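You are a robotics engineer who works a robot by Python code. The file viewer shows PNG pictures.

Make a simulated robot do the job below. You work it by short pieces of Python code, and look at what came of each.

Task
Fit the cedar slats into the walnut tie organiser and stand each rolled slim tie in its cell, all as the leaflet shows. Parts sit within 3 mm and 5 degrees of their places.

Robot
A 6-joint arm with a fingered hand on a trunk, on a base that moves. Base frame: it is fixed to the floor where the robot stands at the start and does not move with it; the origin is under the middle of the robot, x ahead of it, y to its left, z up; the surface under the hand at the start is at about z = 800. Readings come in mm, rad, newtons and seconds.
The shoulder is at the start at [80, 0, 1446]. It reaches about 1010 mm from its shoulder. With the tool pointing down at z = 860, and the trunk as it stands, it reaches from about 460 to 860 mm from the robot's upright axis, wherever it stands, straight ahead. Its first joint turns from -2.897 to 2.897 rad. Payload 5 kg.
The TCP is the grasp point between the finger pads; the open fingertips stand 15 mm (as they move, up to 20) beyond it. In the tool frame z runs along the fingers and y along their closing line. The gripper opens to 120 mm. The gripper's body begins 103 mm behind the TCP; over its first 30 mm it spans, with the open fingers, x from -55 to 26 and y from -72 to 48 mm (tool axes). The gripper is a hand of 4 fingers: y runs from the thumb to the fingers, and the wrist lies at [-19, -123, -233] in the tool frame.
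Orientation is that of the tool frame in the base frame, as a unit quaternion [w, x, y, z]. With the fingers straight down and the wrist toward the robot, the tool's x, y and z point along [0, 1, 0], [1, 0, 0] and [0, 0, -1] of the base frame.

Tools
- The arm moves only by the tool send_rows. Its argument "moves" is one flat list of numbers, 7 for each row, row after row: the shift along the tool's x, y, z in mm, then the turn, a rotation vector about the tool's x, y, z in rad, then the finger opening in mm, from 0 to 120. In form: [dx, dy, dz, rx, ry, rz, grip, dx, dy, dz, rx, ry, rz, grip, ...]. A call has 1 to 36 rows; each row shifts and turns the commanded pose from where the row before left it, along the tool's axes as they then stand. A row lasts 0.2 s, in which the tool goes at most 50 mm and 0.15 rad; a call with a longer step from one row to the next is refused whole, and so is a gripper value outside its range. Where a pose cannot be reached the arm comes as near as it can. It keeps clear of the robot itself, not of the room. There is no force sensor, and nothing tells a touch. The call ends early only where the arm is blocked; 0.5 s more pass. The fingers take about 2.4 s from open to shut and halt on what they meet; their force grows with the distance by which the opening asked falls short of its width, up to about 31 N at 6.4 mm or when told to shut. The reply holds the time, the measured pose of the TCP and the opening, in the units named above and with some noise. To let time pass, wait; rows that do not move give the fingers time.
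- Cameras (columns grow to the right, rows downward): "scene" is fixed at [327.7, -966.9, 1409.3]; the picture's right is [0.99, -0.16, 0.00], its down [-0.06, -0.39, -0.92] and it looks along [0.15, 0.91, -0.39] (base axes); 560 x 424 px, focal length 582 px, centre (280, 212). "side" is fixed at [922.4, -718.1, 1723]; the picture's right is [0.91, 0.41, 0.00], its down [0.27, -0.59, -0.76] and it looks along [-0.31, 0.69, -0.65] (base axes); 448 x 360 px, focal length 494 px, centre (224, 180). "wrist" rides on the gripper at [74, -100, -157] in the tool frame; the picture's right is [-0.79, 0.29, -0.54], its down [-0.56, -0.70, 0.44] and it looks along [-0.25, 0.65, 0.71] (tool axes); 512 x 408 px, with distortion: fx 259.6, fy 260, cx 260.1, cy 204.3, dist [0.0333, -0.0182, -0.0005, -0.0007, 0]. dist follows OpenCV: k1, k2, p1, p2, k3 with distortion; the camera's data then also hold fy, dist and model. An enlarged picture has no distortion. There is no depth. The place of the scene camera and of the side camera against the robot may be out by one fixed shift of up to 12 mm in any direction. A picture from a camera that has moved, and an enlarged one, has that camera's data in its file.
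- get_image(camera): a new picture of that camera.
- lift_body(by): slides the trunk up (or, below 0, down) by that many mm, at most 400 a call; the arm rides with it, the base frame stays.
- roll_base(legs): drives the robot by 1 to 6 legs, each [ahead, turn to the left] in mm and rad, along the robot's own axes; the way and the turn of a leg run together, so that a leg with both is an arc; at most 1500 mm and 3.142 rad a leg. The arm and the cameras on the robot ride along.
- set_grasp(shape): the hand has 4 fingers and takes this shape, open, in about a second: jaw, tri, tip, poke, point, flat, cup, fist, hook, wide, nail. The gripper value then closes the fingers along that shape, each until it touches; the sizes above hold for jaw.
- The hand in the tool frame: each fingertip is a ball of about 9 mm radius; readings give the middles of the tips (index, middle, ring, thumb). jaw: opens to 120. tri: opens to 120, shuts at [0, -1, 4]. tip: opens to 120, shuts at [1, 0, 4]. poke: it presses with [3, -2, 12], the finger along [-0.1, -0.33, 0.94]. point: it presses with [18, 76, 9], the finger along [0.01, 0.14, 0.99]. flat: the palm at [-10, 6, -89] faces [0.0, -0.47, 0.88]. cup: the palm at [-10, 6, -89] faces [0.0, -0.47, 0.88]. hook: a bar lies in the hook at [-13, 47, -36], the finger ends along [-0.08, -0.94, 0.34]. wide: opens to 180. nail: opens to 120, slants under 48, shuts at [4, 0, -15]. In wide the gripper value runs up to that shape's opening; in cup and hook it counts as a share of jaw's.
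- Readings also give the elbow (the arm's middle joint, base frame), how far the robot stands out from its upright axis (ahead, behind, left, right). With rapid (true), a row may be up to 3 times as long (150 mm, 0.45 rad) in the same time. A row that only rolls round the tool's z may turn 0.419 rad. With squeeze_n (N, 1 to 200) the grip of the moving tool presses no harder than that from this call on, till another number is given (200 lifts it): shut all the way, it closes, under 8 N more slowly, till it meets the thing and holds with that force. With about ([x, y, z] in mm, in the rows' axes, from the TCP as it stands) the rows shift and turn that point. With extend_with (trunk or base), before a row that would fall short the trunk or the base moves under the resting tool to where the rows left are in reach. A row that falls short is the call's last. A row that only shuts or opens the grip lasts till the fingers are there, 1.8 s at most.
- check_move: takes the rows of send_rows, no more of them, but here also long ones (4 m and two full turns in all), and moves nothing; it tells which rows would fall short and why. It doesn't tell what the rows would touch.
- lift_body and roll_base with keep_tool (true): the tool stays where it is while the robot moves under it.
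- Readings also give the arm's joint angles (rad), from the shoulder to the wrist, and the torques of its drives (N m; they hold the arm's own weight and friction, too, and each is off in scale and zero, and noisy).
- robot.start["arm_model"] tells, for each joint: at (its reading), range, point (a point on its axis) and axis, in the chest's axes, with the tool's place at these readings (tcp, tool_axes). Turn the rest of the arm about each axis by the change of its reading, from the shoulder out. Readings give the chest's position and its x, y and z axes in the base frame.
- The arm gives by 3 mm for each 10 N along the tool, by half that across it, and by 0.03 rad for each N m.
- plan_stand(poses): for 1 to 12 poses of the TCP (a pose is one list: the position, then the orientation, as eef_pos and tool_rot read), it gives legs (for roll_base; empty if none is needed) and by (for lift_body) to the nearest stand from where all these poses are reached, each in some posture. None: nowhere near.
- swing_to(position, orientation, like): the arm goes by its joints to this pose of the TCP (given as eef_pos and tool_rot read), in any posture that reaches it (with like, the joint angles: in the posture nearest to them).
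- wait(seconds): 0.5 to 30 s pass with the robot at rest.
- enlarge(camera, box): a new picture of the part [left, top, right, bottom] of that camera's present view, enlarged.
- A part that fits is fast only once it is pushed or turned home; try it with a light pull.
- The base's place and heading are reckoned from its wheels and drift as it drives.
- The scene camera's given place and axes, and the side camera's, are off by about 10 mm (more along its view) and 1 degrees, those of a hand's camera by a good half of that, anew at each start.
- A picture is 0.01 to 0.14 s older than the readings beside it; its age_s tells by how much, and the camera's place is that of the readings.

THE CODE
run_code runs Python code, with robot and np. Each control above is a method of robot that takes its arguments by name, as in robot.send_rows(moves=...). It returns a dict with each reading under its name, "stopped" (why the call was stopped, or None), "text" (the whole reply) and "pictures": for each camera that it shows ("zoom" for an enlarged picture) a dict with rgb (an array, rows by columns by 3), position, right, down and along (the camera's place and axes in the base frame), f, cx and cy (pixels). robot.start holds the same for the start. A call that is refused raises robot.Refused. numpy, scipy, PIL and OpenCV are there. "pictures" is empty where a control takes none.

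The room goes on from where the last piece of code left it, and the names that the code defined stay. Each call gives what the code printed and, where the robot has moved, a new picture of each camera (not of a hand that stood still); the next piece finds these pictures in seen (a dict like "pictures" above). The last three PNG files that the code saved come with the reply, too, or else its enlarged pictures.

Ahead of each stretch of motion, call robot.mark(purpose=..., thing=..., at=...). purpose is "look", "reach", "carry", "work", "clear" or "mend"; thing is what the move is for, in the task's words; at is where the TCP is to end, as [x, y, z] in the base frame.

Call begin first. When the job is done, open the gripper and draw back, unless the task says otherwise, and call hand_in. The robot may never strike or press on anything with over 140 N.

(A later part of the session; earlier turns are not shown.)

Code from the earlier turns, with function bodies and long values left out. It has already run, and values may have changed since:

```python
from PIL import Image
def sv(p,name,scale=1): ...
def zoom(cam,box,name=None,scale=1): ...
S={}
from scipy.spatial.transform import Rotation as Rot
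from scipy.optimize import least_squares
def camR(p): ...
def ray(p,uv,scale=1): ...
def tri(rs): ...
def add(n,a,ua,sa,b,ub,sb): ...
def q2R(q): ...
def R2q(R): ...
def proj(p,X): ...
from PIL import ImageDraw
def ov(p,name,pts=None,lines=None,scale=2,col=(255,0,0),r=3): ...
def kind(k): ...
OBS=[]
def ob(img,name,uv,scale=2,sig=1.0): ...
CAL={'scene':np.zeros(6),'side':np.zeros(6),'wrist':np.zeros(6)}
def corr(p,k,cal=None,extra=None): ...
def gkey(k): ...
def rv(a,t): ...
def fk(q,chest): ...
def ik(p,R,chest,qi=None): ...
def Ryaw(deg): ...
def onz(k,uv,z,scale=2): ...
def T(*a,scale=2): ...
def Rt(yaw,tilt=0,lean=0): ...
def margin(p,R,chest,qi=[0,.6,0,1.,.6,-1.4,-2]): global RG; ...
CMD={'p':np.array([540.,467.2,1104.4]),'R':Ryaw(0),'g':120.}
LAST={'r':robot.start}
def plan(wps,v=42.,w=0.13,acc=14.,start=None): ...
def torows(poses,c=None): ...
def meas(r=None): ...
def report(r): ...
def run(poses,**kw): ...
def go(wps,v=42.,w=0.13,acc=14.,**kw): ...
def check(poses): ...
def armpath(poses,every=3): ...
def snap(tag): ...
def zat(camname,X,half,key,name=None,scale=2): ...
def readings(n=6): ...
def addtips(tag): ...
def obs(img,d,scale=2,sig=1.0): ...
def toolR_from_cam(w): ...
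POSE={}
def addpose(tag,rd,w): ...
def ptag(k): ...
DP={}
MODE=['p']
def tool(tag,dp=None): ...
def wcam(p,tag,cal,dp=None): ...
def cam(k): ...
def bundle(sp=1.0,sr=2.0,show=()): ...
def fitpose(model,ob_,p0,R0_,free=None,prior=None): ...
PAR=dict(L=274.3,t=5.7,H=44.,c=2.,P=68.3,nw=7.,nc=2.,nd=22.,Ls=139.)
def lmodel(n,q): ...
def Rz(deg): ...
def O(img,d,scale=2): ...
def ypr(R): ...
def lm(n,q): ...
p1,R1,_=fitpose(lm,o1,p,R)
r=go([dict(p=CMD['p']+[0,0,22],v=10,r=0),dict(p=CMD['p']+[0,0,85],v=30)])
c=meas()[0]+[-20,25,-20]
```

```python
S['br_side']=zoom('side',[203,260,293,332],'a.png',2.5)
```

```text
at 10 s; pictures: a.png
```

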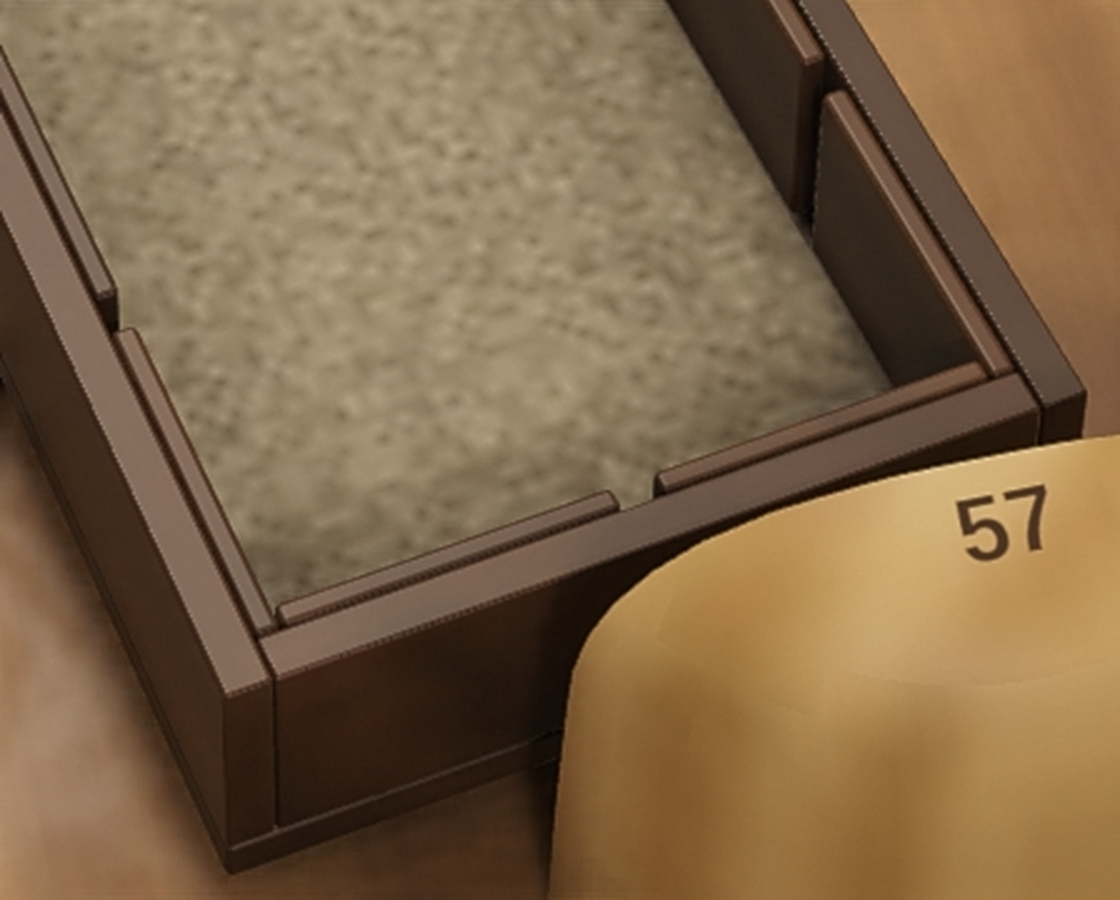

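```python
PAR.update(a=146.,b=78.,ai=134.,bi=66.,gw=7.5,BP=68.,D=43.,Hb=51.,bev=0.3)
def bm(n,q):
    a,b,ai,bi,gw,P,D=[q[k] for k in ['a','b','ai','bi','gw','BP','D']]; e=q['bev']
    sx={'L':1,'R':-1}; sy={'F':1,'B':-1}
    if n[0]=='o': return np.array([sx[n[2]]*(a-e),sy[n[1]]*(b-e),-q['Hb'] if n[-1]=='b' else -e])
    if n[0]=='f': return np.array([sx[n[2]]*ai,sy[n[1]]*bi,-D])
    z=-D if n[-1]=='b' else -e; g=gw/2+(0 if n[-1]=='b' else e)
    if n[0]=='e': return np.array([sx[n[1]]*ai,sy[n[2]]*g,z])      # end groove
    if n[0]=='g': return np.array([{'1':P,'2':0,'3':-P}[n[2]]+sx[n[3]]*g,sy[n[1]]*bi,z])
BOXO=O('bl_scene',dict(oFL=(63,424),oBL=(570,63),fBL=(591,327),gB1L=(907,193),gB1R=(944,208),gB1Rb=(937,430),eLB=(405,245),eLF=(381,263)))+\
 O('br_scene',dict(oFR=(634,566),oBR=(942,193),gB2L=(219,23),gB2R=(250,33),gB2Rb=(242,215),gB2Lb=(209,204),gB3L=(523,108),gB3R=(560,119),gB3Lb=(511,293),gB3Rb=(546,305),oFRb=(611,814),eRB=(736,344),eRF=(722,360)))+\
 O('bl_side',dict(oFL=(57,277),oBL=(796,65),eLF=(434,217),eLB=(472,203),eLFb=(445,366),eLBb=(482,355),fBL=(758,276),gB1L=(885,326),gB1R=(900,354),gB1Lb=(879,477),gB2L=(1031,572),gB2R=(1047,601),gF1L=(243,521),gF1R=(257,550),gF2L=(368,779),gF2R=(384,812)),2.5)+\
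 O('br_side',dict(oFR=(224,696),oBR=(1087,393),oFRb=(230,874),eRF=(609,490),eRB=(656,472),gB3L=(805,64),gB3R=(824,95),gF3L=(117,293),gF3R=(134,327)),2.5)+\
 O('w0_box',dict(oBL=(236,662),oBR=(693,156),oFR=(953,640),fFR=(790,615)))
for t in POSE: POSE[t]['pm']=0.6*POSE[t]['p']+0.4*POSE[t]['pc']
_addpose=addpose
def addpose(tag,rd,w): _addpose(tag,rd,w); POSE[tag]['pm']=0.6*POSE[tag]['p']+0.4*POSE[tag]['pc']
MODE[0]='pm'
SO=O('l_wa',dict(L01=(209,217),L11=(274,170),U01=(326,552),V01=(353,575)))+O('l_wb',dict(L00=(803,415),L10=(796,343),U00=(440,533)))+O('l_wc',dict(n1a=(81,163),n1b=(119,118),n1c=(204,222),n1d=(240,173),n1e=(93,311),n1f=(168,345),n1g=(129,266),n2a=(821,503),n2b=(843,449),n2c=(934,555),n2d=(953,500),n2e=(773,614),n2f=(843,645)))+O('l_scene',dict(L01=(204,219),L11=(223,213),L00=(938,432),L10=(956,425),V00=(934,602),n1e=(367,347),n1f=(386,352),n3f=(749,461)))+O('l_side',dict(L00=(709,650),L10=(731,646),U00=(701,800),U10=(723,797)),2.5)
for o in SO:
    if o[1][0] in 'LU': ob(o[0],o[1]+'_3',o[2],o[3])
bundle(1.0,3.0)
def fitbox():
    global Bp,BR
    Bp,BR,par=fitpose(bm,BOXO,np.array([615,-35,856.]),Rz(137),{k:(PAR[k],3) for k in ['a','b','ai','bi','gw','BP','D','Hb']}); PAR.update(par); print('box',Bp,ypr(BR))
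fitbox()
Sp,SR,_=fitpose(lm,SO,p1+[0,0,85],R1); print('slat',Sp,ypr(SR))
tp,tR=tool('3'); HP,HR=tR.T@(Sp-tp),tR.T@SR; print(HP,HR)
```

```text
cost 37.1 227
scene [-7.37  9.79 -9.27  7.12  8.14  9.78]
side [  3.48  -0.8    9.5   -4.68 -12.75   4.87]
wrist [-1.36 -9.07  3.15  1.71  7.26 13.26]
pose 0 [ 0.09  0.49 -0.61 -0.18 -0.63  1.2 ] cam-eef [ 0. -0. -0.]
pose 1 [-0.05 -0.57  0.55  0.48 -1.96  1.4 ] cam-eef [-1.59 -1.33 -0.33]
pose 2 [ 0.03 -1.29  0.11  1.86 -0.48  0.99] cam-eef [-3.07  1.37  0.49]
pose 3 [-0.04  1.48 -0.01 -2.55  1.31 -5.46] cam-eef [-1.14  1.92  0.39]
rms 0.68 sd [0.08 0.15 0.14 1.24 1.55 0.94 0.17 0.17 0.19 0.13 0.19 0.14 0.23 0.44] {'a': np.float64(146.99), 'b': np.float64(78.91), 'ai': np.float64(133.91), 'bi': np.float64(65.67), 'gw': np.float64(7.43), 'BP': np.float64(68.16), 'D': np.float64(43.37), 'Hb': np.float64(51.95)}
   off br_scene eRB [ 1.54 -2.3 ]
box [614.05 -34.13 856.16] [136.65   0.03   0.04]
rms 1.24 sd [0.06 0.07 0.1  2.09 2.45 0.57] {}
   off l_wb L00 [-2.87  0.58]
   off l_wb L10 [-3.18 -0.45]
   off l_scene V00 [-3.23 -1.52]
   off l_side L00 [-1.01 -2.51]
   off l_side U00 [-1.41 -2.59]
   off l_side U10 [-0.88 -2.49]
slat [369.54 475.47 935.74] [129.24   0.09   2.84]
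[32.59 -0.84 -2.59] [[ 0.98 -0.02  0.18]
 [-0.03 -1.    0.04]
 [ 0.18 -0.05 -0.98]]
at 10 s; pictures: none, as the robot has not moved
```

```python
def tool_for(Sp_,SR_): 
    R=SR_@HR.T; return Sp_-R@HP,R
BRl=Rz(ypr(BR)[0])
tp,tR=tool_for(Bp+[0,0,PAR['H']+7],BRl); print(tp)
path=plan([dict(p=CMD['p']+[45,-65,15],r=60),dict(p=tp+[-15,30,40],R=tR,r=45),dict(p=tp,R=tR,v=20)],v=45)
armpath(path,4); check(path)
r=run(path)
addpose('4',r,robot.get_image(camera='wrist')['pictures']['wrist'])
S['i_scl']=zoom('scene',[258,225,351,295],'a.png',2)
S['i_scr']=zoom('scene',[352,250,445,320],'b.png',2)
S['i_w']=zoom('wrist',[0,135,120,231],'c.png',2)
```

```text
[637.2  -55.68 898.11]
0 [394. 442. 929.] 0 e 0.0 [-0.9   0.11  1.9  -0.01 -1.35  0.3 ] elb [ 133.   65. 1045.] wr [ 334.  319. 1155.]
4 [466. 315. 942.] 0 e 0.0 [-0.53  0.05  2.01  0.24 -1.43 -0.05] elb [ 132.   30. 1041.] wr [ 407.  190. 1167.]
8 [541. 152. 940.] 0 e 0.0 [-0.05  0.11  1.92  0.52 -1.56 -0.49] elb [ 164.    4. 1045.] wr [ 485.   21. 1163.]
12 [613.  -5. 938.] 0 e 0.0 [ 0.28  0.33  1.61  0.68 -1.67 -0.84] elb [ 243.  -48. 1073.] wr [ 561. -141. 1159.]
16 [637. -56. 898.] 0 e 0.0 [ 0.36  0.42  1.35  0.69 -1.59 -1.01] elb [ 267.  -71. 1089.] wr [ 586. -193. 1118.]
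17 rows: every row is in reach
fingertips at the last pose, as now bent (base frame): [[635.0, -40.0, 895.0], [652.0, -56.0, 892.0], [664.0, -94.0, 968.0], [630.0, -62.0, 894.0]]
t 13.3 stopped None pos [638.1 -55.8 896.6] err [ 0.9  -0.12 -1.51] rot err mrad [-2.2 -0.3  3. ] grip 1.0 chest z 1445.5
   tips [[11.6, 9.6, 5.2], [-12.5, 8.7, 4.0], [-32.8, -5.0, -78.4], [0.2, -9.5, 3.5]] q [0.363, 0.417, 0.0, 1.346, 0.693, -1.588, -1.016]
at 13 s; pictures: scene, wrist, side, a.png, b.png, c.png
```

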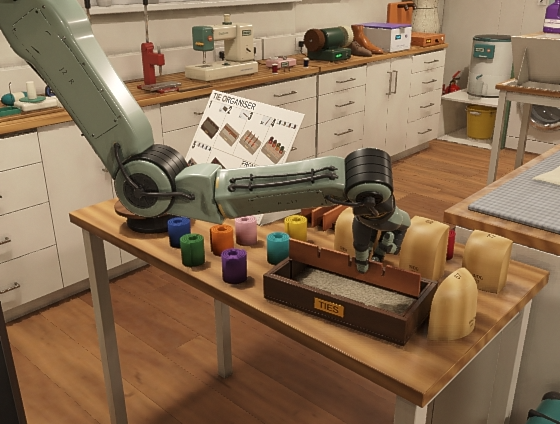

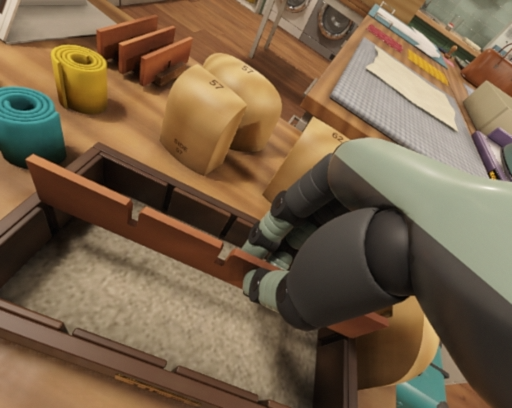

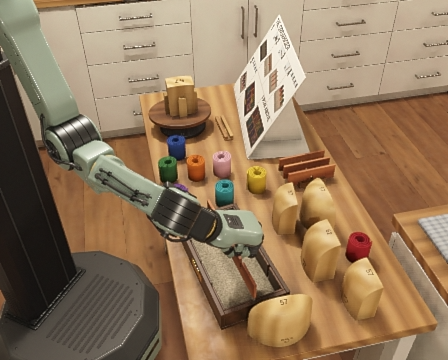

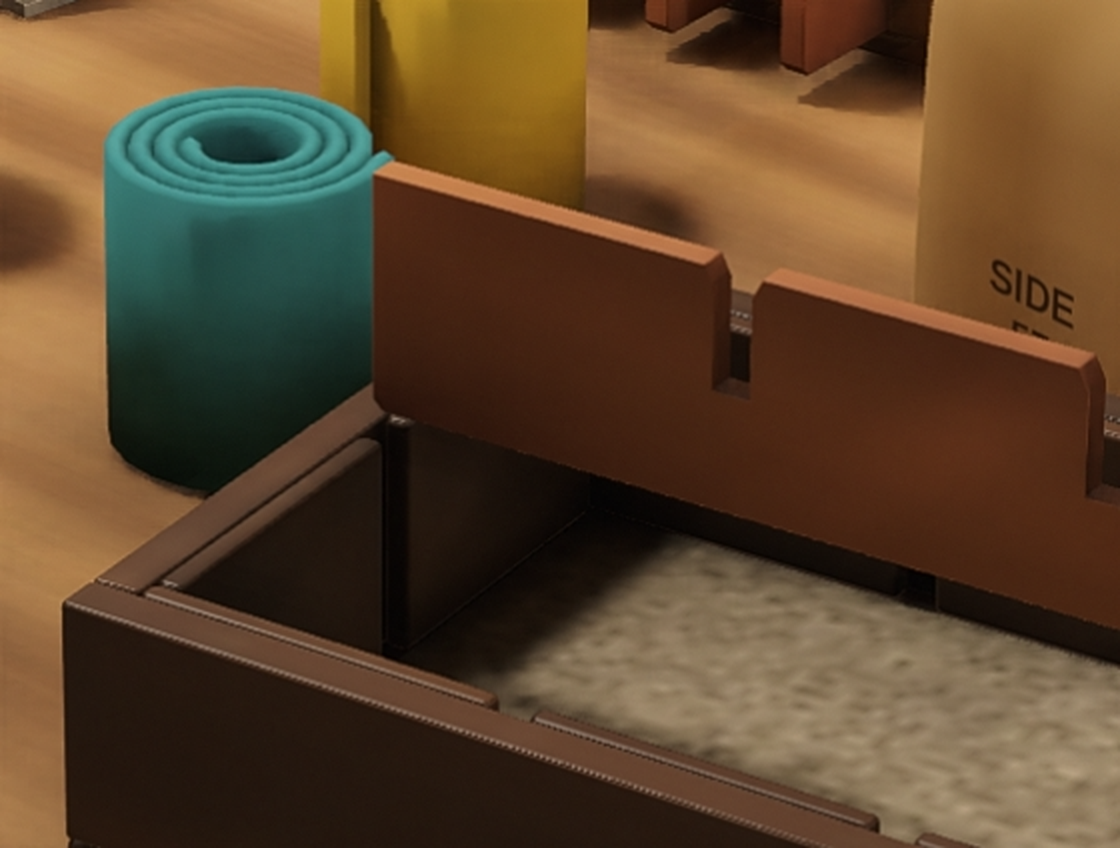

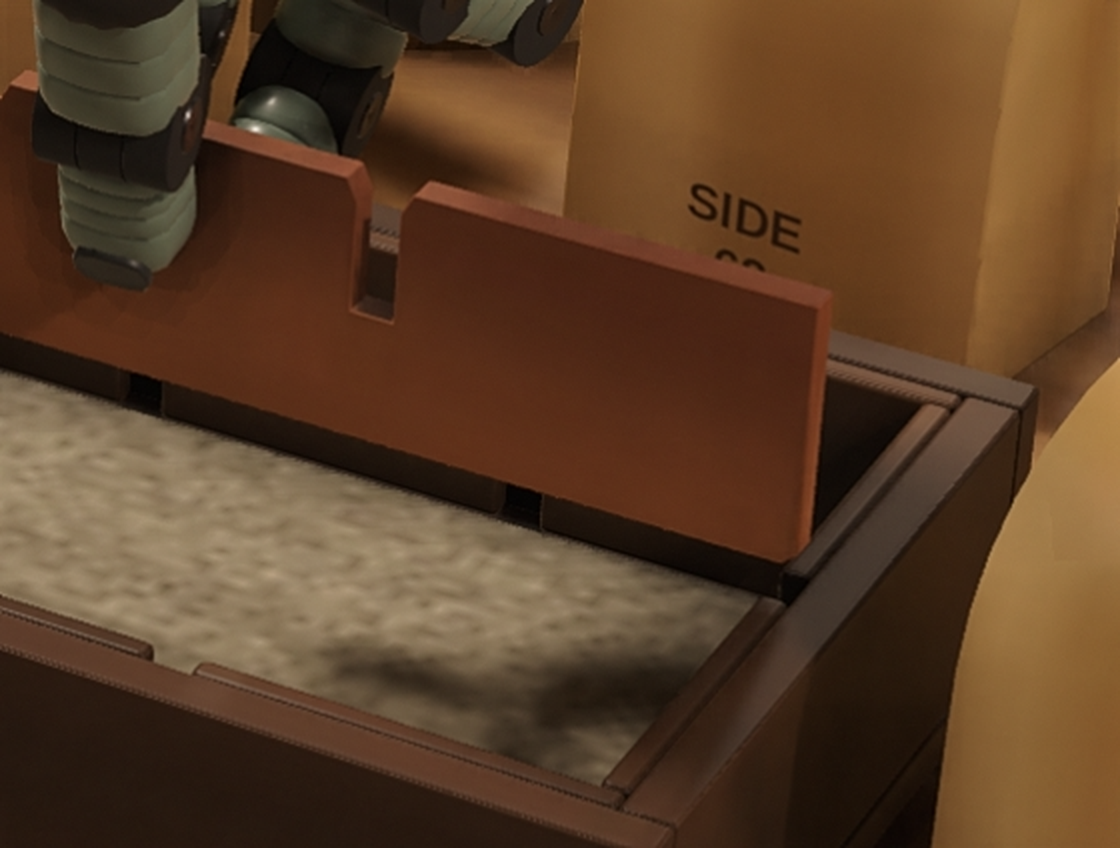

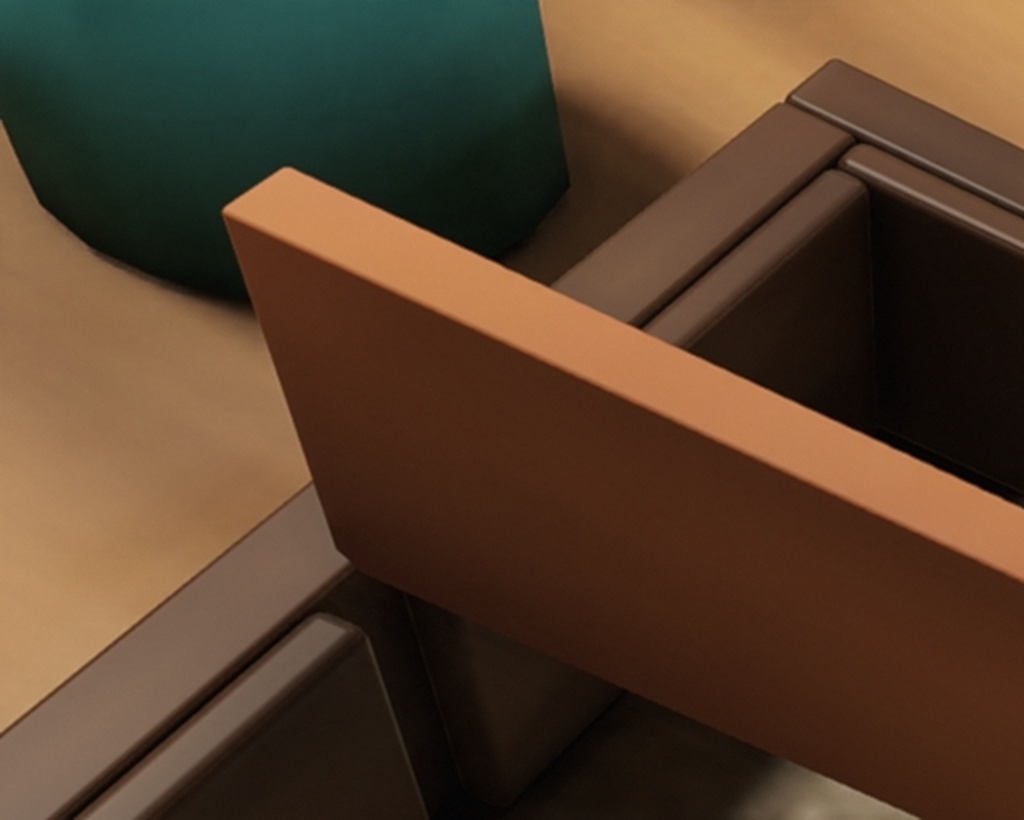

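```python
S['i_wb']=zoom('wrist',[300,295,420,391],'a.png',2)
S['i_sd']=zoom('side',[208,248,290,314],'b.png',2.5)
S['i_wf']=zoom('wrist',[0,130,348,408],'c.png',2)
```

```text
at 13 s; pictures: a.png, b.png, c.png
```

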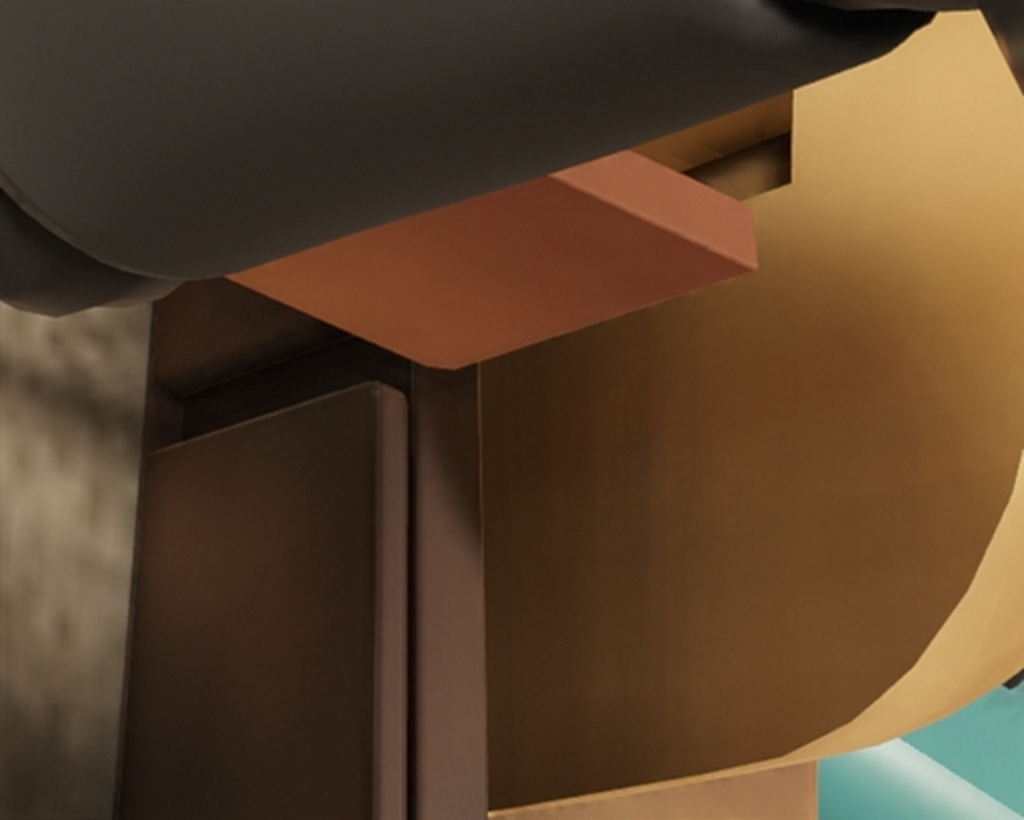

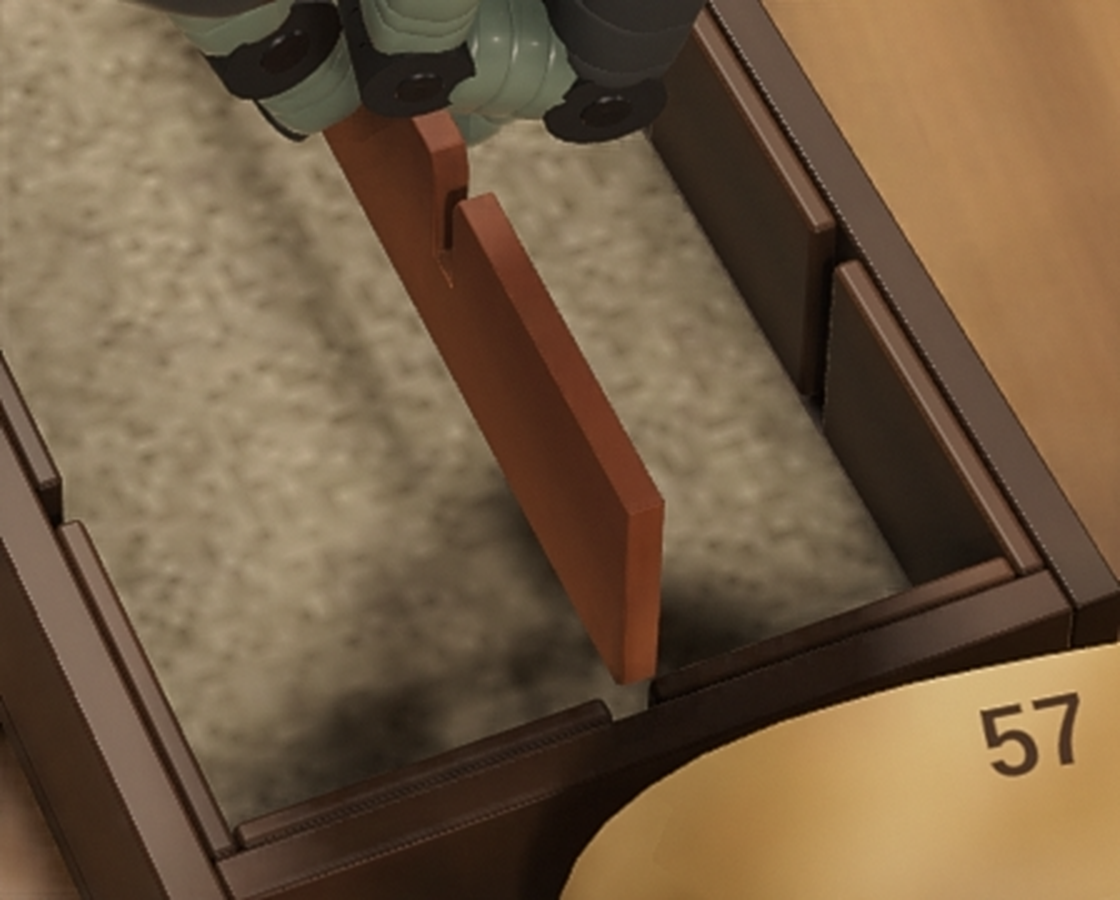

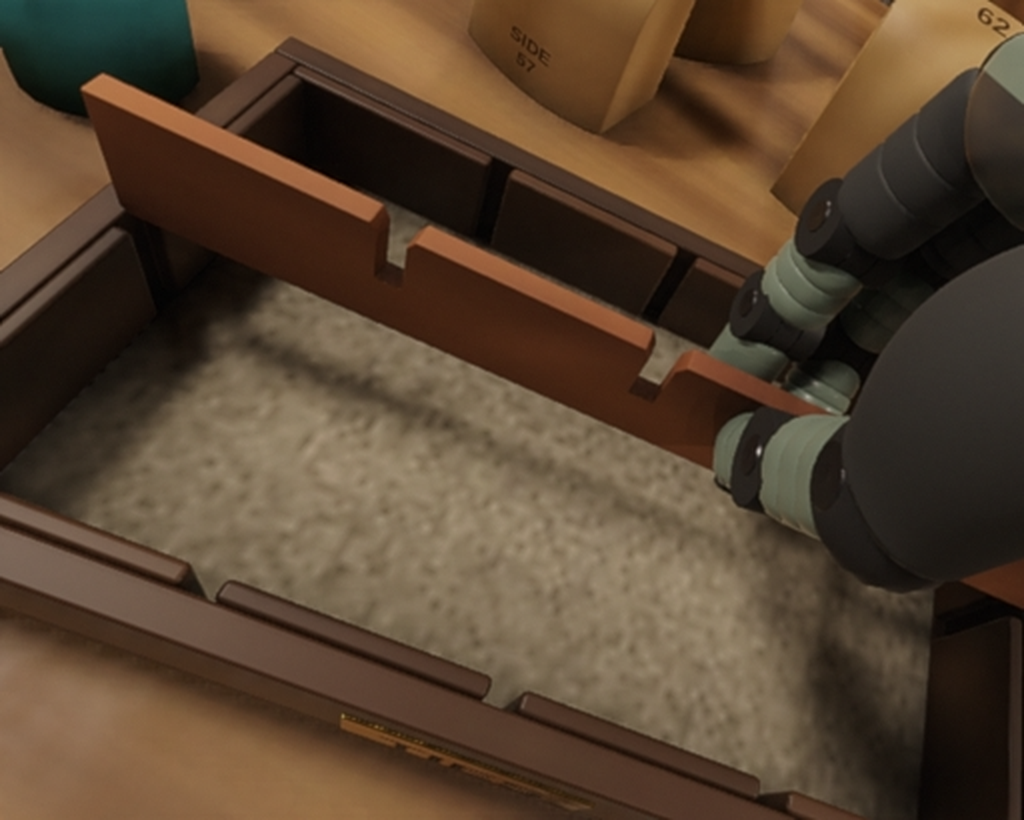

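```python
S['i_wr']=zoom('wrist',[85,5,205,101],'a.png',2)
S['i_wt']=zoom('wrist',[0,35,150,155],'b.png',2)
S['i_wc']=zoom('wrist',[115,175,245,279],'c.png',2)
```

```text
at 13 s; pictures: a.png, b.png, c.png
```

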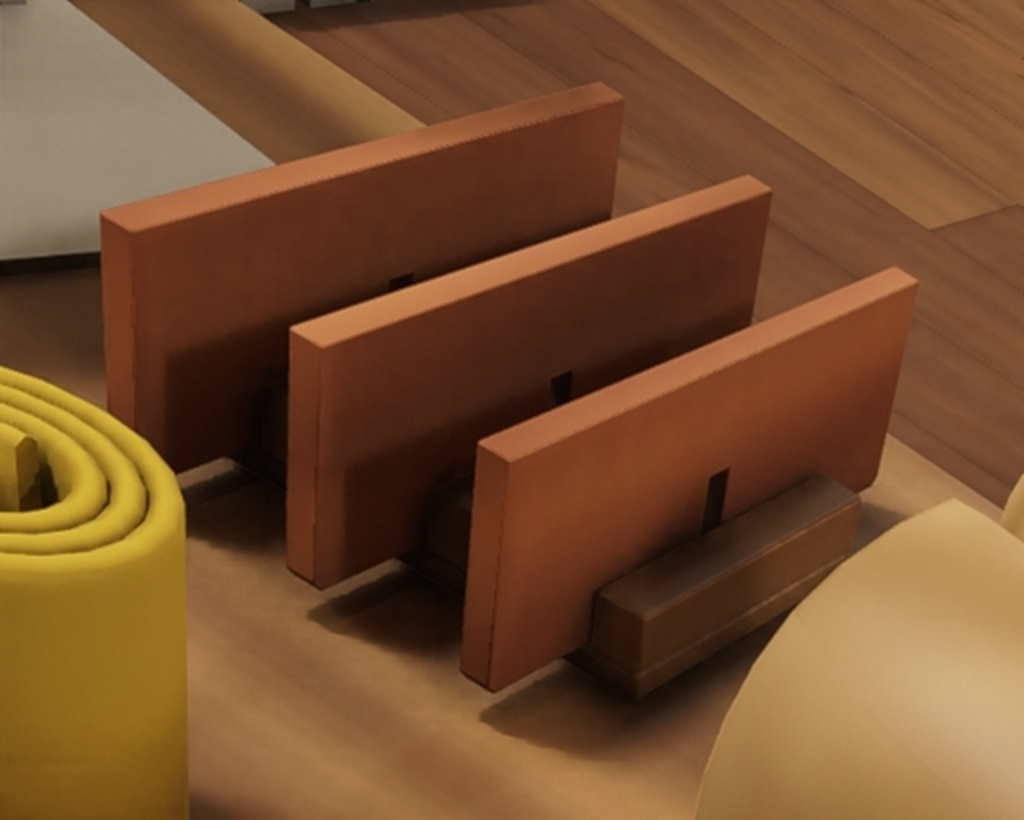

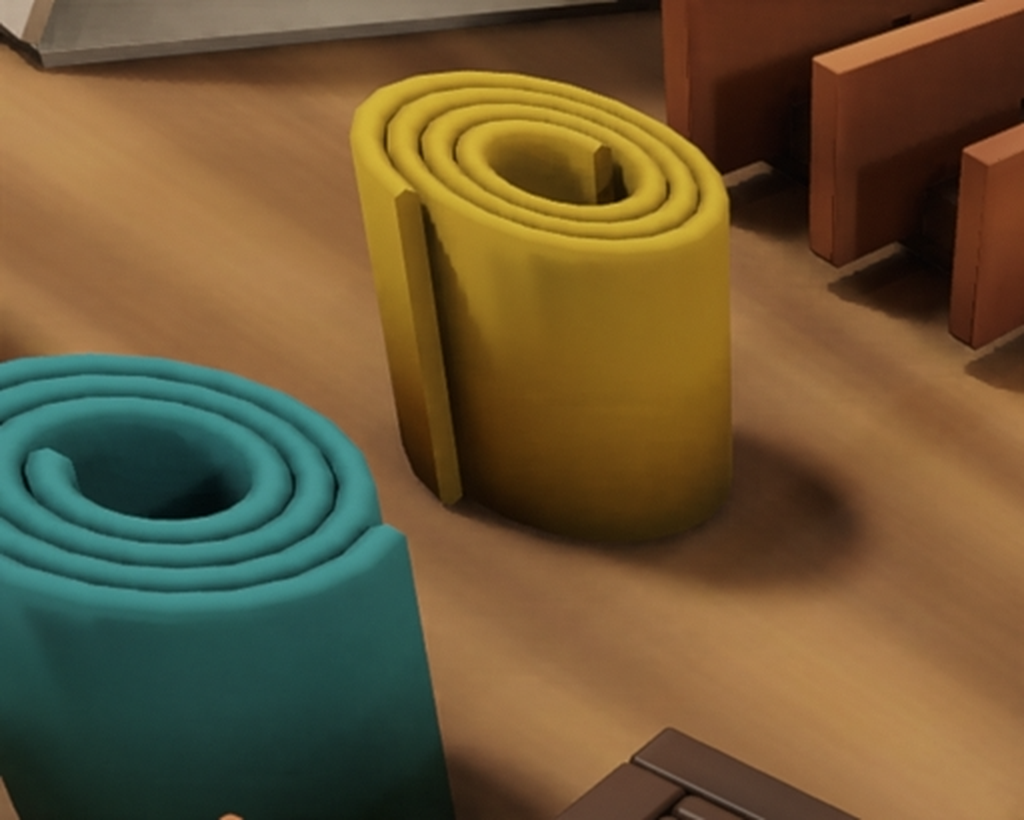

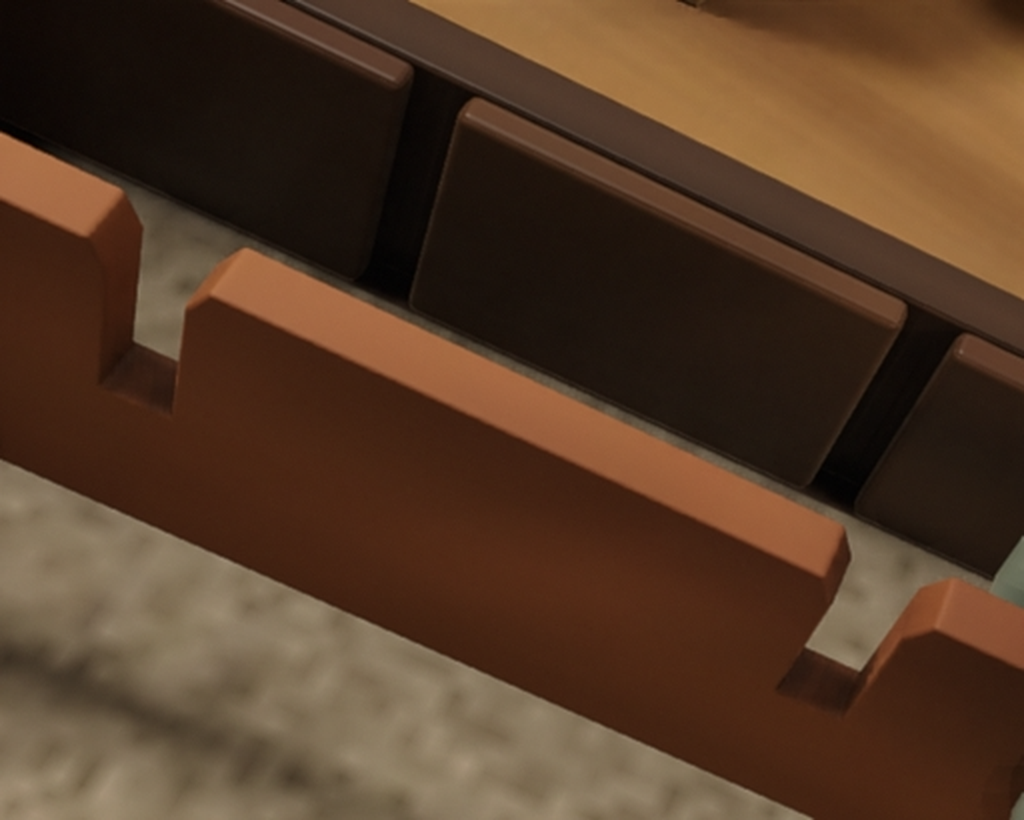

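```python
BOXO+=O('i_w',dict(oBL=(835,58),eLF=(362,630)))+O('i_wb',dict(eRF=(376,381),eRFb=(146,456)))+O('i_wc',dict(gB1L=(402,88),gB1R=(462,118),gB1Lb=(358,280),gB1Rb=(410,305),gB2L=(897,326),gB2R=(955,354),gB2Lb=(807,487),gB2Rb=(855,510)))+O('i_wf',dict(gF1L=(190,565),gF1R=(226,581),gF2L=(491,678),gF2R=(525,692),gF3L=(760,779),gF3R=(790,792),eLFb=(157,314)))
SO=O('i_w',dict(L01=(222,212),L11=(287,166),U01=(338,549),V01=(364,572)))+O('i_wb',dict(L00=(758,268),L10=(752,208),U00=(452,370),V00=(420,364)))+O('i_wc',dict(n1a=(88,238),n1b=(124,191),n1c=(210,295),n1d=(245,247),n1e=(99,383),n1f=(173,415),n1g=(134,341),n2a=(824,580),n2b=(844,526),n2c=(935,631),n2d=(953,578),n2e=(777,689),n2f=(846,715),n2g=(805,647)))+\
 O('i_scl',dict(L01=(374,176),L11=(393,162),U01=(375,400),V01=(386,415),n1a=(706,266),n1b=(722,251),n1c=(763,282),n1d=(781,268),n1e=(713,390),n1f=(749,399),n2a=(1080,367),n2b=(1094,352),n2e=(1086,495)))+\
 O('i_scr',dict(L00=(818,308),L10=(831,291),V00=(783,562),U00=(798,553),n3a=(347,177),n3b=(361,160),n3c=(416,196),n3d=(430,180),n3e=(351,312),n3f=(394,323)))+\
 O('i_sd',dict(L00=(629,512),L10=(664,499),U00=(622,685),U10=(656,675),n3a=(432,152),n3b=(465,145),n3c=(461,201),n3d=(494,193),n3f=(452,288)),2.5)
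obs('i_wr',dict(A00=(133,234),A01=(101,215),A10=(624,99),A11=(599,82),B00=(321,349),B01=(290,328),B10=(772,191),B11=(749,174),C00=(509,463),C01=(478,442),C10=(918,283),C11=(896,266)))
OBS[:]=[o for o in OBS if not o[1].startswith('X')]
for o in BOXO: ob(o[0],'X'+o[1],o[2],o[3],2.0 if o[0][:2]=='i_' else 1.2)
for o in SO:
    if o[1] in('L00','L10','L01','L11','U00','U01','V00','V01','n1e','n1f','n2e','n2a','n1b'): ob(o[0],o[1]+'_4',o[2],o[3])
import time; t0=time.time()
bundle(1.0,3.0,['A00','C10']); print(time.time()-t0)
fitbox()
Sp,SR,par=fitpose(lm,SO,Bp+[0,0,50],BRl,{k:(PAR[k],1) for k in ['L','t','H','c','P','nw','nc','nd']}); PAR.update(par); print('slat',Sp,ypr(SR))
def inbox(X): return (np.atleast_2d(X)-Bp)@BR
print('rel',inbox(Sp),ypr(BR.T@SR)); 
for s in (1,-1): print('bottom end',inbox(Sp+SR@[s*PAR['L']/2,0,-PAR['H']]))
```

```text
cost 52.7 317
scene [-7.25 10.04 -7.15  7.46  7.95  9.8 ]
side [  1.63   0.72  11.54  -3.42 -11.35   4.01]
wrist [-1.25 -9.23  3.28  1.27  6.94 13.99]
pose 0 [-0.05  0.38 -0.7  -0.54 -1.39  1.03] cam-eef [ 0. -0. -0.]
pose 1 [-0.01 -0.45  0.63  0.84 -2.04  1.48] cam-eef [-1.59 -1.33 -0.33]
pose 2 [ 0.04 -1.16  0.2   2.18 -0.59  1.17] cam-eef [-3.07  1.37  0.49]
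pose 3 [-0.01  1.54  0.03 -2.11  1.41 -5.5 ] cam-eef [-1.14  1.92  0.39]
pose 4 [ 0.09 -0.08 -0.11 -0.98  0.8  -0.05] cam-eef [-1.67  1.61 -0.24]
A00 [600.9 341.3 850. ] [ 0.2 -0.1  0.1] [0.7 0.9 0.7]
C10 [749.5 382.2 850.2] [-0.4  0.3  0.1] [0.9 1.2 0.8]
10.755864143371582
rms 0.64 sd [0.06 0.09 0.11 1.13 1.3  0.65 0.14 0.15 0.11 0.09 0.12 0.1  0.19 0.41] {'a': np.float64(146.79), 'b': np.float64(78.8), 'ai': np.float64(133.62), 'bi': np.float64(65.63), 'gw': np.float64(7.48), 'BP': np.float64(67.91), 'D': np.float64(43.16), 'Hb': np.float64(51.66)}
box [613.8  -33.81 856.25] [136.61   0.01  -0.05]
rms 0.89 sd [0.05 0.08 0.1  2.18 1.97 0.54 0.17 0.09 0.17 0.12 0.06 0.16 0.1  0.16] {'L': np.float64(274.11), 't': np.float64(5.61), 'H': np.float64(43.88), 'c': np.float64(2.0), 'P': np.float64(67.96), 'nw': np.float64(6.92), 'nc': np.float64(2.01), 'nd': np.float64(21.98)}
   off i_wc n2f [-1.95  1.85]
   off i_wc n2g [-3.9  -3.06]
slat [614.51 -33.39 904.73] [136.32   0.22  -0.12]
rel [[-0.24 -0.84 48.48]] [-0.29  0.22 -0.07]
bottom end [[136.65  -1.59   4.09]]
bottom end [[-137.46   -0.2     5.12]]
at 13 s; pictures: none, as the robot has not moved
```

```python
from scipy.ndimage import map_coordinates,gaussian_filter
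def prism_edges(poly,t):
    """poly: (x,z) outline, counter-clockwise seen from -Y; returns (A,B,n1,n2)"""
    E=[];n=len(poly);P=np.array(poly,float); c=P.mean(0)
    area=sum(P[i,0]*P[(i+1)%n,1]-P[(i+1)%n,0]*P[i,1] for i in range(n))
    def nrm(i):
        d=P[(i+1)%n]-P[i]; d/=np.linalg.norm(d); v=np.array([d[1],0,-d[0]]); return v if area>0 else -v
    for i in range(n):
        a,b=P[i],P[(i+1)%n]
        for s in (1,-1): E.append((np.array([a[0],s*t/2,a[1]]),np.array([b[0],s*t/2,b[1]]),np.array([0,s,0.]),nrm(i)))
        E.append((np.array([a[0],t/2,a[1]]),np.array([a[0],-t/2,a[1]]),nrm(i),nrm(i-1)))
    return E
def long_edges():
    L,H,c,P,nw,nc,nd=274,44,2,68,7,2,22; pl=[(-L/2,0)]
    for x in(-P,0,P): pl+=[(x-nw/2-nc,0),(x-nw/2,-nc),(x-nw/2,-nd),(x+nw/2,-nd),(x+nw/2,-nc),(x+nw/2+nc,0)]
    pl+=[(L/2,0),(L/2,-H+c),(L/2-c,-H),(-L/2+c,-H),(-L/2,-H+c)]
    return prism_edges(pl,5.6)
def box_edges():
    q=PAR;a,b,ai,bi,g,P,D=q['a'],q['b'],q['ai'],q['bi'],q['gw']/2,q['BP'],q['D']; E=[]; up=np.array([0,0,1.]); e=0.25
    for s in(1,-1):
        E.append((np.array([-a+2,s*(b-e),-e]),np.array([a-2,s*(b-e),-e]),up,np.array([0,s,0.])))
        E.append((np.array([s*(a-e),-b+2,-e]),np.array([s*(a-e),b-2,-e]),up,np.array([s,0,0.])))
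        xs=[-ai,-P-g,-P+g,-g,g,P-g,P+g,ai]
        for i in range(0,8,2):
            n=np.array([0,-s,0.]); E.append((np.array([xs[i]+2,s*bi,-D]),np.array([xs[i+1]-2,s*bi,-D]),n,n))
            E.append((np.array([xs[i]+2,s*(bi+e),-e]),np.array([xs[i+1]-2,s*(bi+e),-e]),up,n))
        for y0,y1 in((-bi,-g),(g,bi)):
            n=np.array([-s,0,0.]); E.append((np.array([s*ai,y0+2,-D]),np.array([s*ai,y1-2,-D]),n,n))
            E.append((np.array([s*(ai+e),y0+2,-e]),np.array([s*(ai+e),y1-2,-e]),up,n))
    return E
IMC={}
def imgf(k):
    if k not in IMC or IMC[k][0] is not S[k]: IMC[k]=(S[k],gaussian_filter(np.sqrt(S[k]['rgb'].astype(float))*16,(0.7,0.7,0)))
    return IMC[k][1]
def samp(im,uv): return np.stack([map_coordinates(im[:,:,j],[uv[...,1]-.5,uv[...,0]-.5],order=1,mode='nearest') for j in range(3)],-1)
def iscedar(c):
    c=(c/16)**2; R,G,B=c[...,0],c[...,1],c[...,2]; return (R>45)&(G<0.68*R)&(B<0.5*R)&(G>0.3*R)
def match(k,c,E,p,R,rng_mm,cedar=False,sil=False,step=7,keep=None):
    im=imgf(k);H,W=im.shape[:2]; out=[]; o=R.T@(np.array(c['position'])-p)
    for A,B,n1,n2 in E:
        v=o-(A+B)/2; v/=np.linalg.norm(v); f1,f2=v@n1>0.03,v@n2>0.03
        if not(f1 or f2): continue
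        if sil and f1 and f2 and n1 is not n2: continue
        Xw=p+np.array([A,B])@R.T
        if ((Xw-c['position'])@c['along']).min()<20: continue
        ua,ub=proj(c,Xw); Lp=np.linalg.norm(ub-ua)
        if Lp<9: continue
        N=min(int(Lp/step),120); s=(np.arange(N)+.5)/N; s=s[(s*Lp>3)&((1-s)*Lp>3)]
        X=A+s[:,None]*(B-A); 
        if keep is not None: X=X[keep(p+X@R.T)]
        if not len(X): continue
        uv=proj(c,p+X@R.T); nn=np.array([-(ub-ua)[1],(ub-ua)[0]])/Lp
        rg=max(2.,rng_mm*c['f']/((Xw.mean(0)-c['position'])@c['along'])); tt=np.arange(-np.ceil(rg)-2,np.ceil(rg)+2.01,.5)
        m=(uv[:,0]>rg+3)&(uv[:,0]<W-rg-3)&(uv[:,1]>rg+3)&(uv[:,1]<H-rg-3); X,uv=X[m],uv[m]
        if not len(X): continue
        td=(ub-ua)/Lp; pr=sum(samp(im,uv[:,None,:]+tt[None,:,None]*nn+j*td) for j in(-1.5,0,1.5))/3
        g=np.linalg.norm(pr[:,2:]-pr[:,:-2],axis=2); t2=tt[1:-1]; sc=g*np.exp(-.5*(t2/rg)**2)
        for i in range(len(X)):
            j=np.argmax(sc[i])
            while 0<j<len(t2)-1 and max(g[i,j-1],g[i,j+1])>g[i,j]: j+=1 if g[i,j+1]>g[i,j-1] else -1
            if j<=1 or j>=len(t2)-2 or g[i,j]<7: continue
            if cedar and not(iscedar(pr[i,max(0,j-4)]) or iscedar(pr[i,min(len(tt)-1,j+6)])): continue
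            den=g[i,j-1]-2*g[i,j]+g[i,j+1]; dt=t2[j]+(0.25*(g[i,j-1]-g[i,j+1])/den if den<0 else 0)
            out.append((X[i],uv[i]+dt*nn,nn))
    return [np.array(x) for x in zip(*out)] if out else None
def track(keys,E,p0,R0_,withbox=True,rngs=(2.0,1.2,0.7,0.5),prior=(2,2,2,20,20,20),draw=None,keep=None,quiet=False,cedar=True):
    wk=[k for k in keys if kind(k)=='wrist']; tag=ptag(wk[0]) if wk else None
    x=np.r_[np.zeros(6),DP.get(tag,np.zeros(6))]; BE=box_edges(); fc={k:cam(k) for k in keys if k not in wk}
    def cams(x): return {**fc,**{k:wcam(S[k],tag,CAL,x[6:]) for k in wk}}
    def pose(x): return p0+x[:3],Rot.from_rotvec(x[3:6]/1000).as_matrix()@R0_
    for rg in rngs:
        cs=cams(x); p,R=pose(x); M=[]
        for k in keys:
            m=match(k,cs[k],E,p,R,rg,cedar=cedar,keep=keep)
            if m: M.append((k,0,m))
            if k in wk and withbox:
                m=match(k,cs[k],BE,Bp,BR,rg,sil=True)
                if m: M.append((k,1,m))
        def res(x):
            cs=cams(x); p,R=pose(x); r=[]
            for k,b,(X,uv,nn) in M: r.append(((proj(cs[k],(Bp+X@BR.T) if b else (p+X@R.T))-uv)*nn).sum(1)/(0.8 if k in wk else 0.5))
            return np.concatenate(r+[x[:6]/prior,x[6:]/[1,1,1,3,3,3]])
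        s=least_squares(res,x,loss='cauchy',f_scale=max(1,rg*1.5)); x=s.x
    if tag: DP[tag]=x[6:]
    i=0;txt=[]
    for k,b,m in M: e=s.fun[i:i+len(m[0])]; i+=len(e); txt.append('%s%s %d/%d'%(k,'(box)' if b else '',(abs(e)<1.5).sum(),len(e)))
    sd=np.sqrt(np.diag(np.linalg.pinv(s.jac.T@s.jac)))
    if not quiet: print(' '.join(txt),'| sd',sd[:6].round(2),'dp',x[6:].round(1) if tag else '')
    p,R=pose(x)
    if draw:
        cs=cams(x); ims=[]
        for k in keys:
            im=Image.fromarray(S[k]['rgb']); d=ImageDraw.Draw(im)
            for kk,b,m in M:
                if kk==k:
                    for u,v in proj(cs[k],(Bp+m[0]@BR.T) if b else (p+m[0]@R.T)): d.point((u-.5,v-.5),fill=(0,255,255) if b else (0,255,0))
            ims.append(im)
        mosaic(ims,draw)
    return p,R
def mosaic(ims,name,cols=2):
    ims=[Image.fromarray(S[i]['rgb']) if isinstance(i,str) else i for i in ims]
    w=max(i.width for i in ims);h=max(i.height for i in ims); M=Image.new('RGB',(w*min(cols,len(ims)),h*((len(ims)+cols-1)//cols)))
    for j,i in enumerate(ims): M.paste(i,(w*(j%cols),h*(j//cols)))
    M.save(name)
LE=long_edges()
def showrel(p,R,L=274):
    print('rel',inbox(p)[0],ypr(BR.T@R),'bottom ends',inbox(p+R@[L/2,0,-44])[0],inbox(p+R@[-L/2,0,-44])[0])
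dp4=DP['4'].copy()
showrel(*track(['i_scl','i_scr','i_sd'],LE,Bp+[0,0,49],BRl))
showrel(*track(['i_scl','i_scr','i_sd','i_w','i_wb','i_wf'],LE,Bp+[0,0,49],BRl,draw='a.png'))
```

```text
i_scl 198/205 i_scr 162/187 i_sd 99/112 | sd [0.03 0.07 0.04 0.88 0.72 0.44] dp 
rel [-0.29 -0.56 48.58] [-0.18  0.11 -0.42] bottom ends [136.63  -1.31   4.33] [-137.37   -0.45    4.84]
i_scl 195/204 i_scr 147/188 i_sd 98/111 i_w 128/151 i_w(box) 64/87 i_wb 45/62 i_wb(box) 43/57 i_wf 152/163 i_wf(box) 117/171 | sd [0.03 0.05 0.03 0.7  0.54 0.32] dp [-0.2  0.2 -0.2 -1.6 -3.7 -1.2]
rel [-0.32 -0.55 48.61] [-0.22  0.15 -0.38] bottom ends [136.57  -1.37   4.25] [-137.43   -0.31    4.96]
at 13 s; pictures: a.png
```

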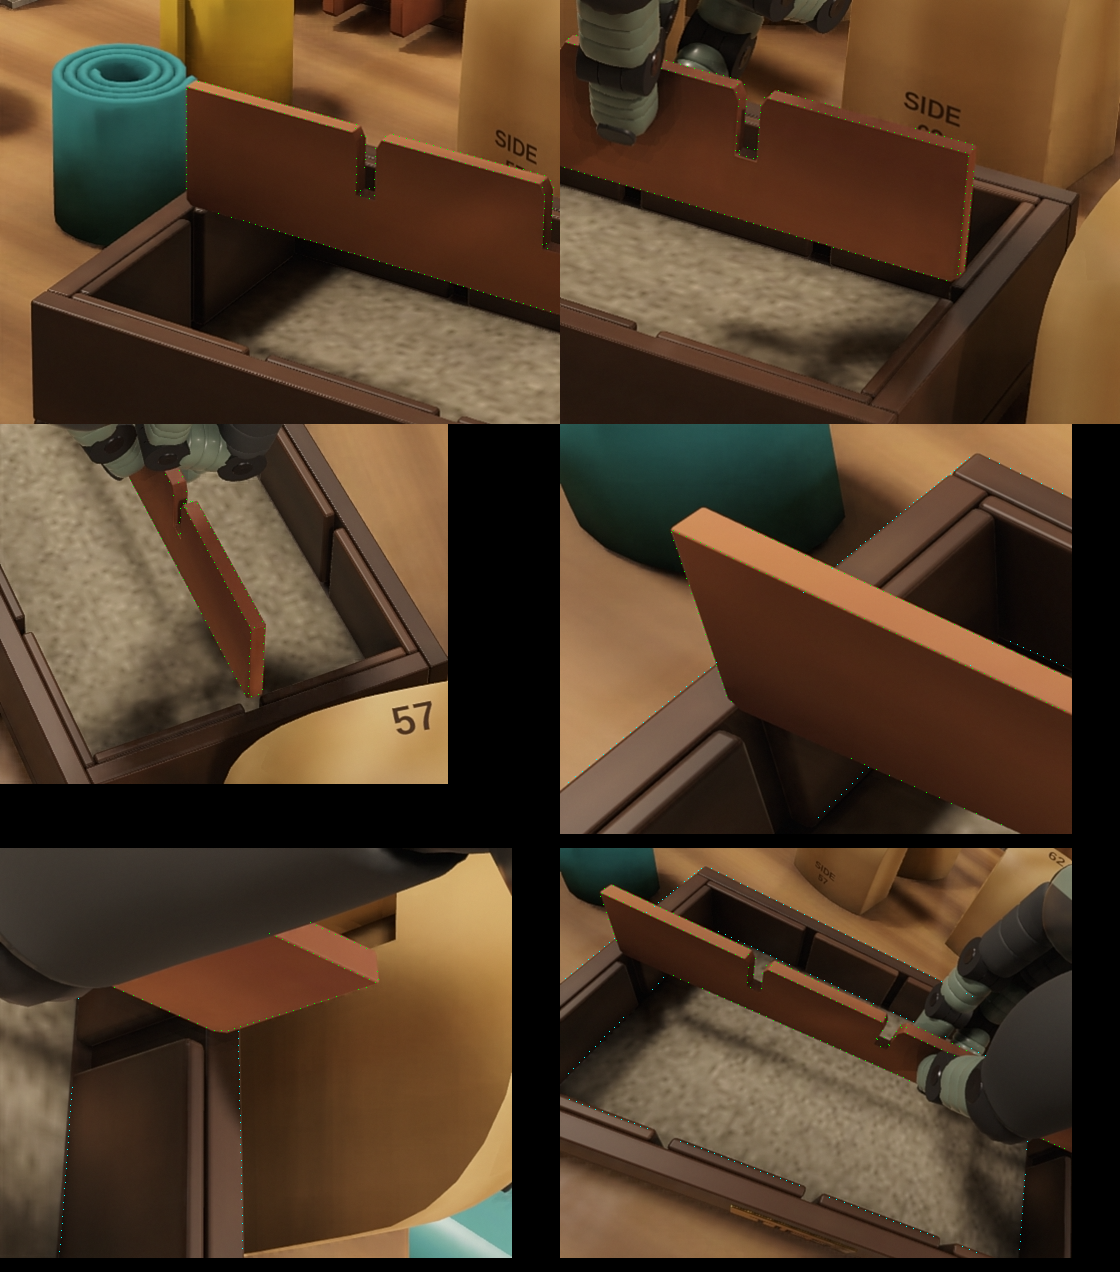

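```python
def cmd_for(cur,des):
    dR=des[1]@cur[1].T; return des[0]+dR@(CMD['p']-cur[0]),dR@CMD['R']
NP=[5]
def newpose():
    t=str(NP[0]); NP[0]+=1; addpose(t,LAST['r'],robot.get_image(camera='wrist')['pictures']['wrist']); return t
def look_long(p,R,dy=0,draw=None):
    newpose()
    S['k1']=zoom('scene',[258,225+dy,351,295+dy]); S['k2']=zoom('scene',[352,250+dy,445,320+dy]); S['k3']=zoom('side',[208,248,290,314])
    S['k4']=zoom('wrist',[0,135,120,231]); S['k5']=zoom('wrist',[300,295,420,391]); S['k6']=zoom('wrist',[0,130,348,408])
    keep=lambda X:(inbox(X)[:,2]>1)|(np.abs(inbox(X)[:,0])<132)
    c=track(['k1','k2','k3','k4','k5','k6'],LE,p,R,draw=draw,keep=keep); showrel(*c); return c
cur=(Bp+BR@[-0.3,-0.62,48.55],BR@Rot.from_euler('ZYX',[-0.24,0.16,-0.3],degrees=True).as_matrix())
des=(Bp+BR@[0,0,45.7],BR)
p,R=cmd_for(cur,des)
r=go([dict(p=p,R=R)],v=6,acc=4)
cur=look_long(*des)
mosaic(['k4','k5','k3','k1'],'a.png')
```

```text
t 14.0 stopped None pos [637.7 -55.7 894.4] err [ 1.09  0.14 -0.78] rot err mrad [-1.   3.2 -3. ] grip 1.0 chest z 1445.5
   tips [[11.6, 9.6, 5.2], [-12.5, 8.7, 4.0], [-32.8, -5.0, -78.4], [0.2, -9.5, 3.5]] q [0.363, 0.421, 0.0, 1.335, 0.689, -1.587, -1.014]
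k1 196/201 k2 163/188 k3 94/114 k4 121/149 k4(box) 65/86 k5 50/62 k5(box) 31/62 k6 172/180 k6(box) 121/172 | sd [0.03 0.06 0.03 0.73 0.58 0.33] dp [-0.4  0.2 -0.2 -1.4 -7.7 -0.1]
rel [-0.26 -0.27 46.98] [-0.27 -0.06 -0.16] bottom ends [136.78  -1.04   3.12] [-137.21    0.25    2.85]
at 14 s; pictures: scene, wrist, side, a.png
```

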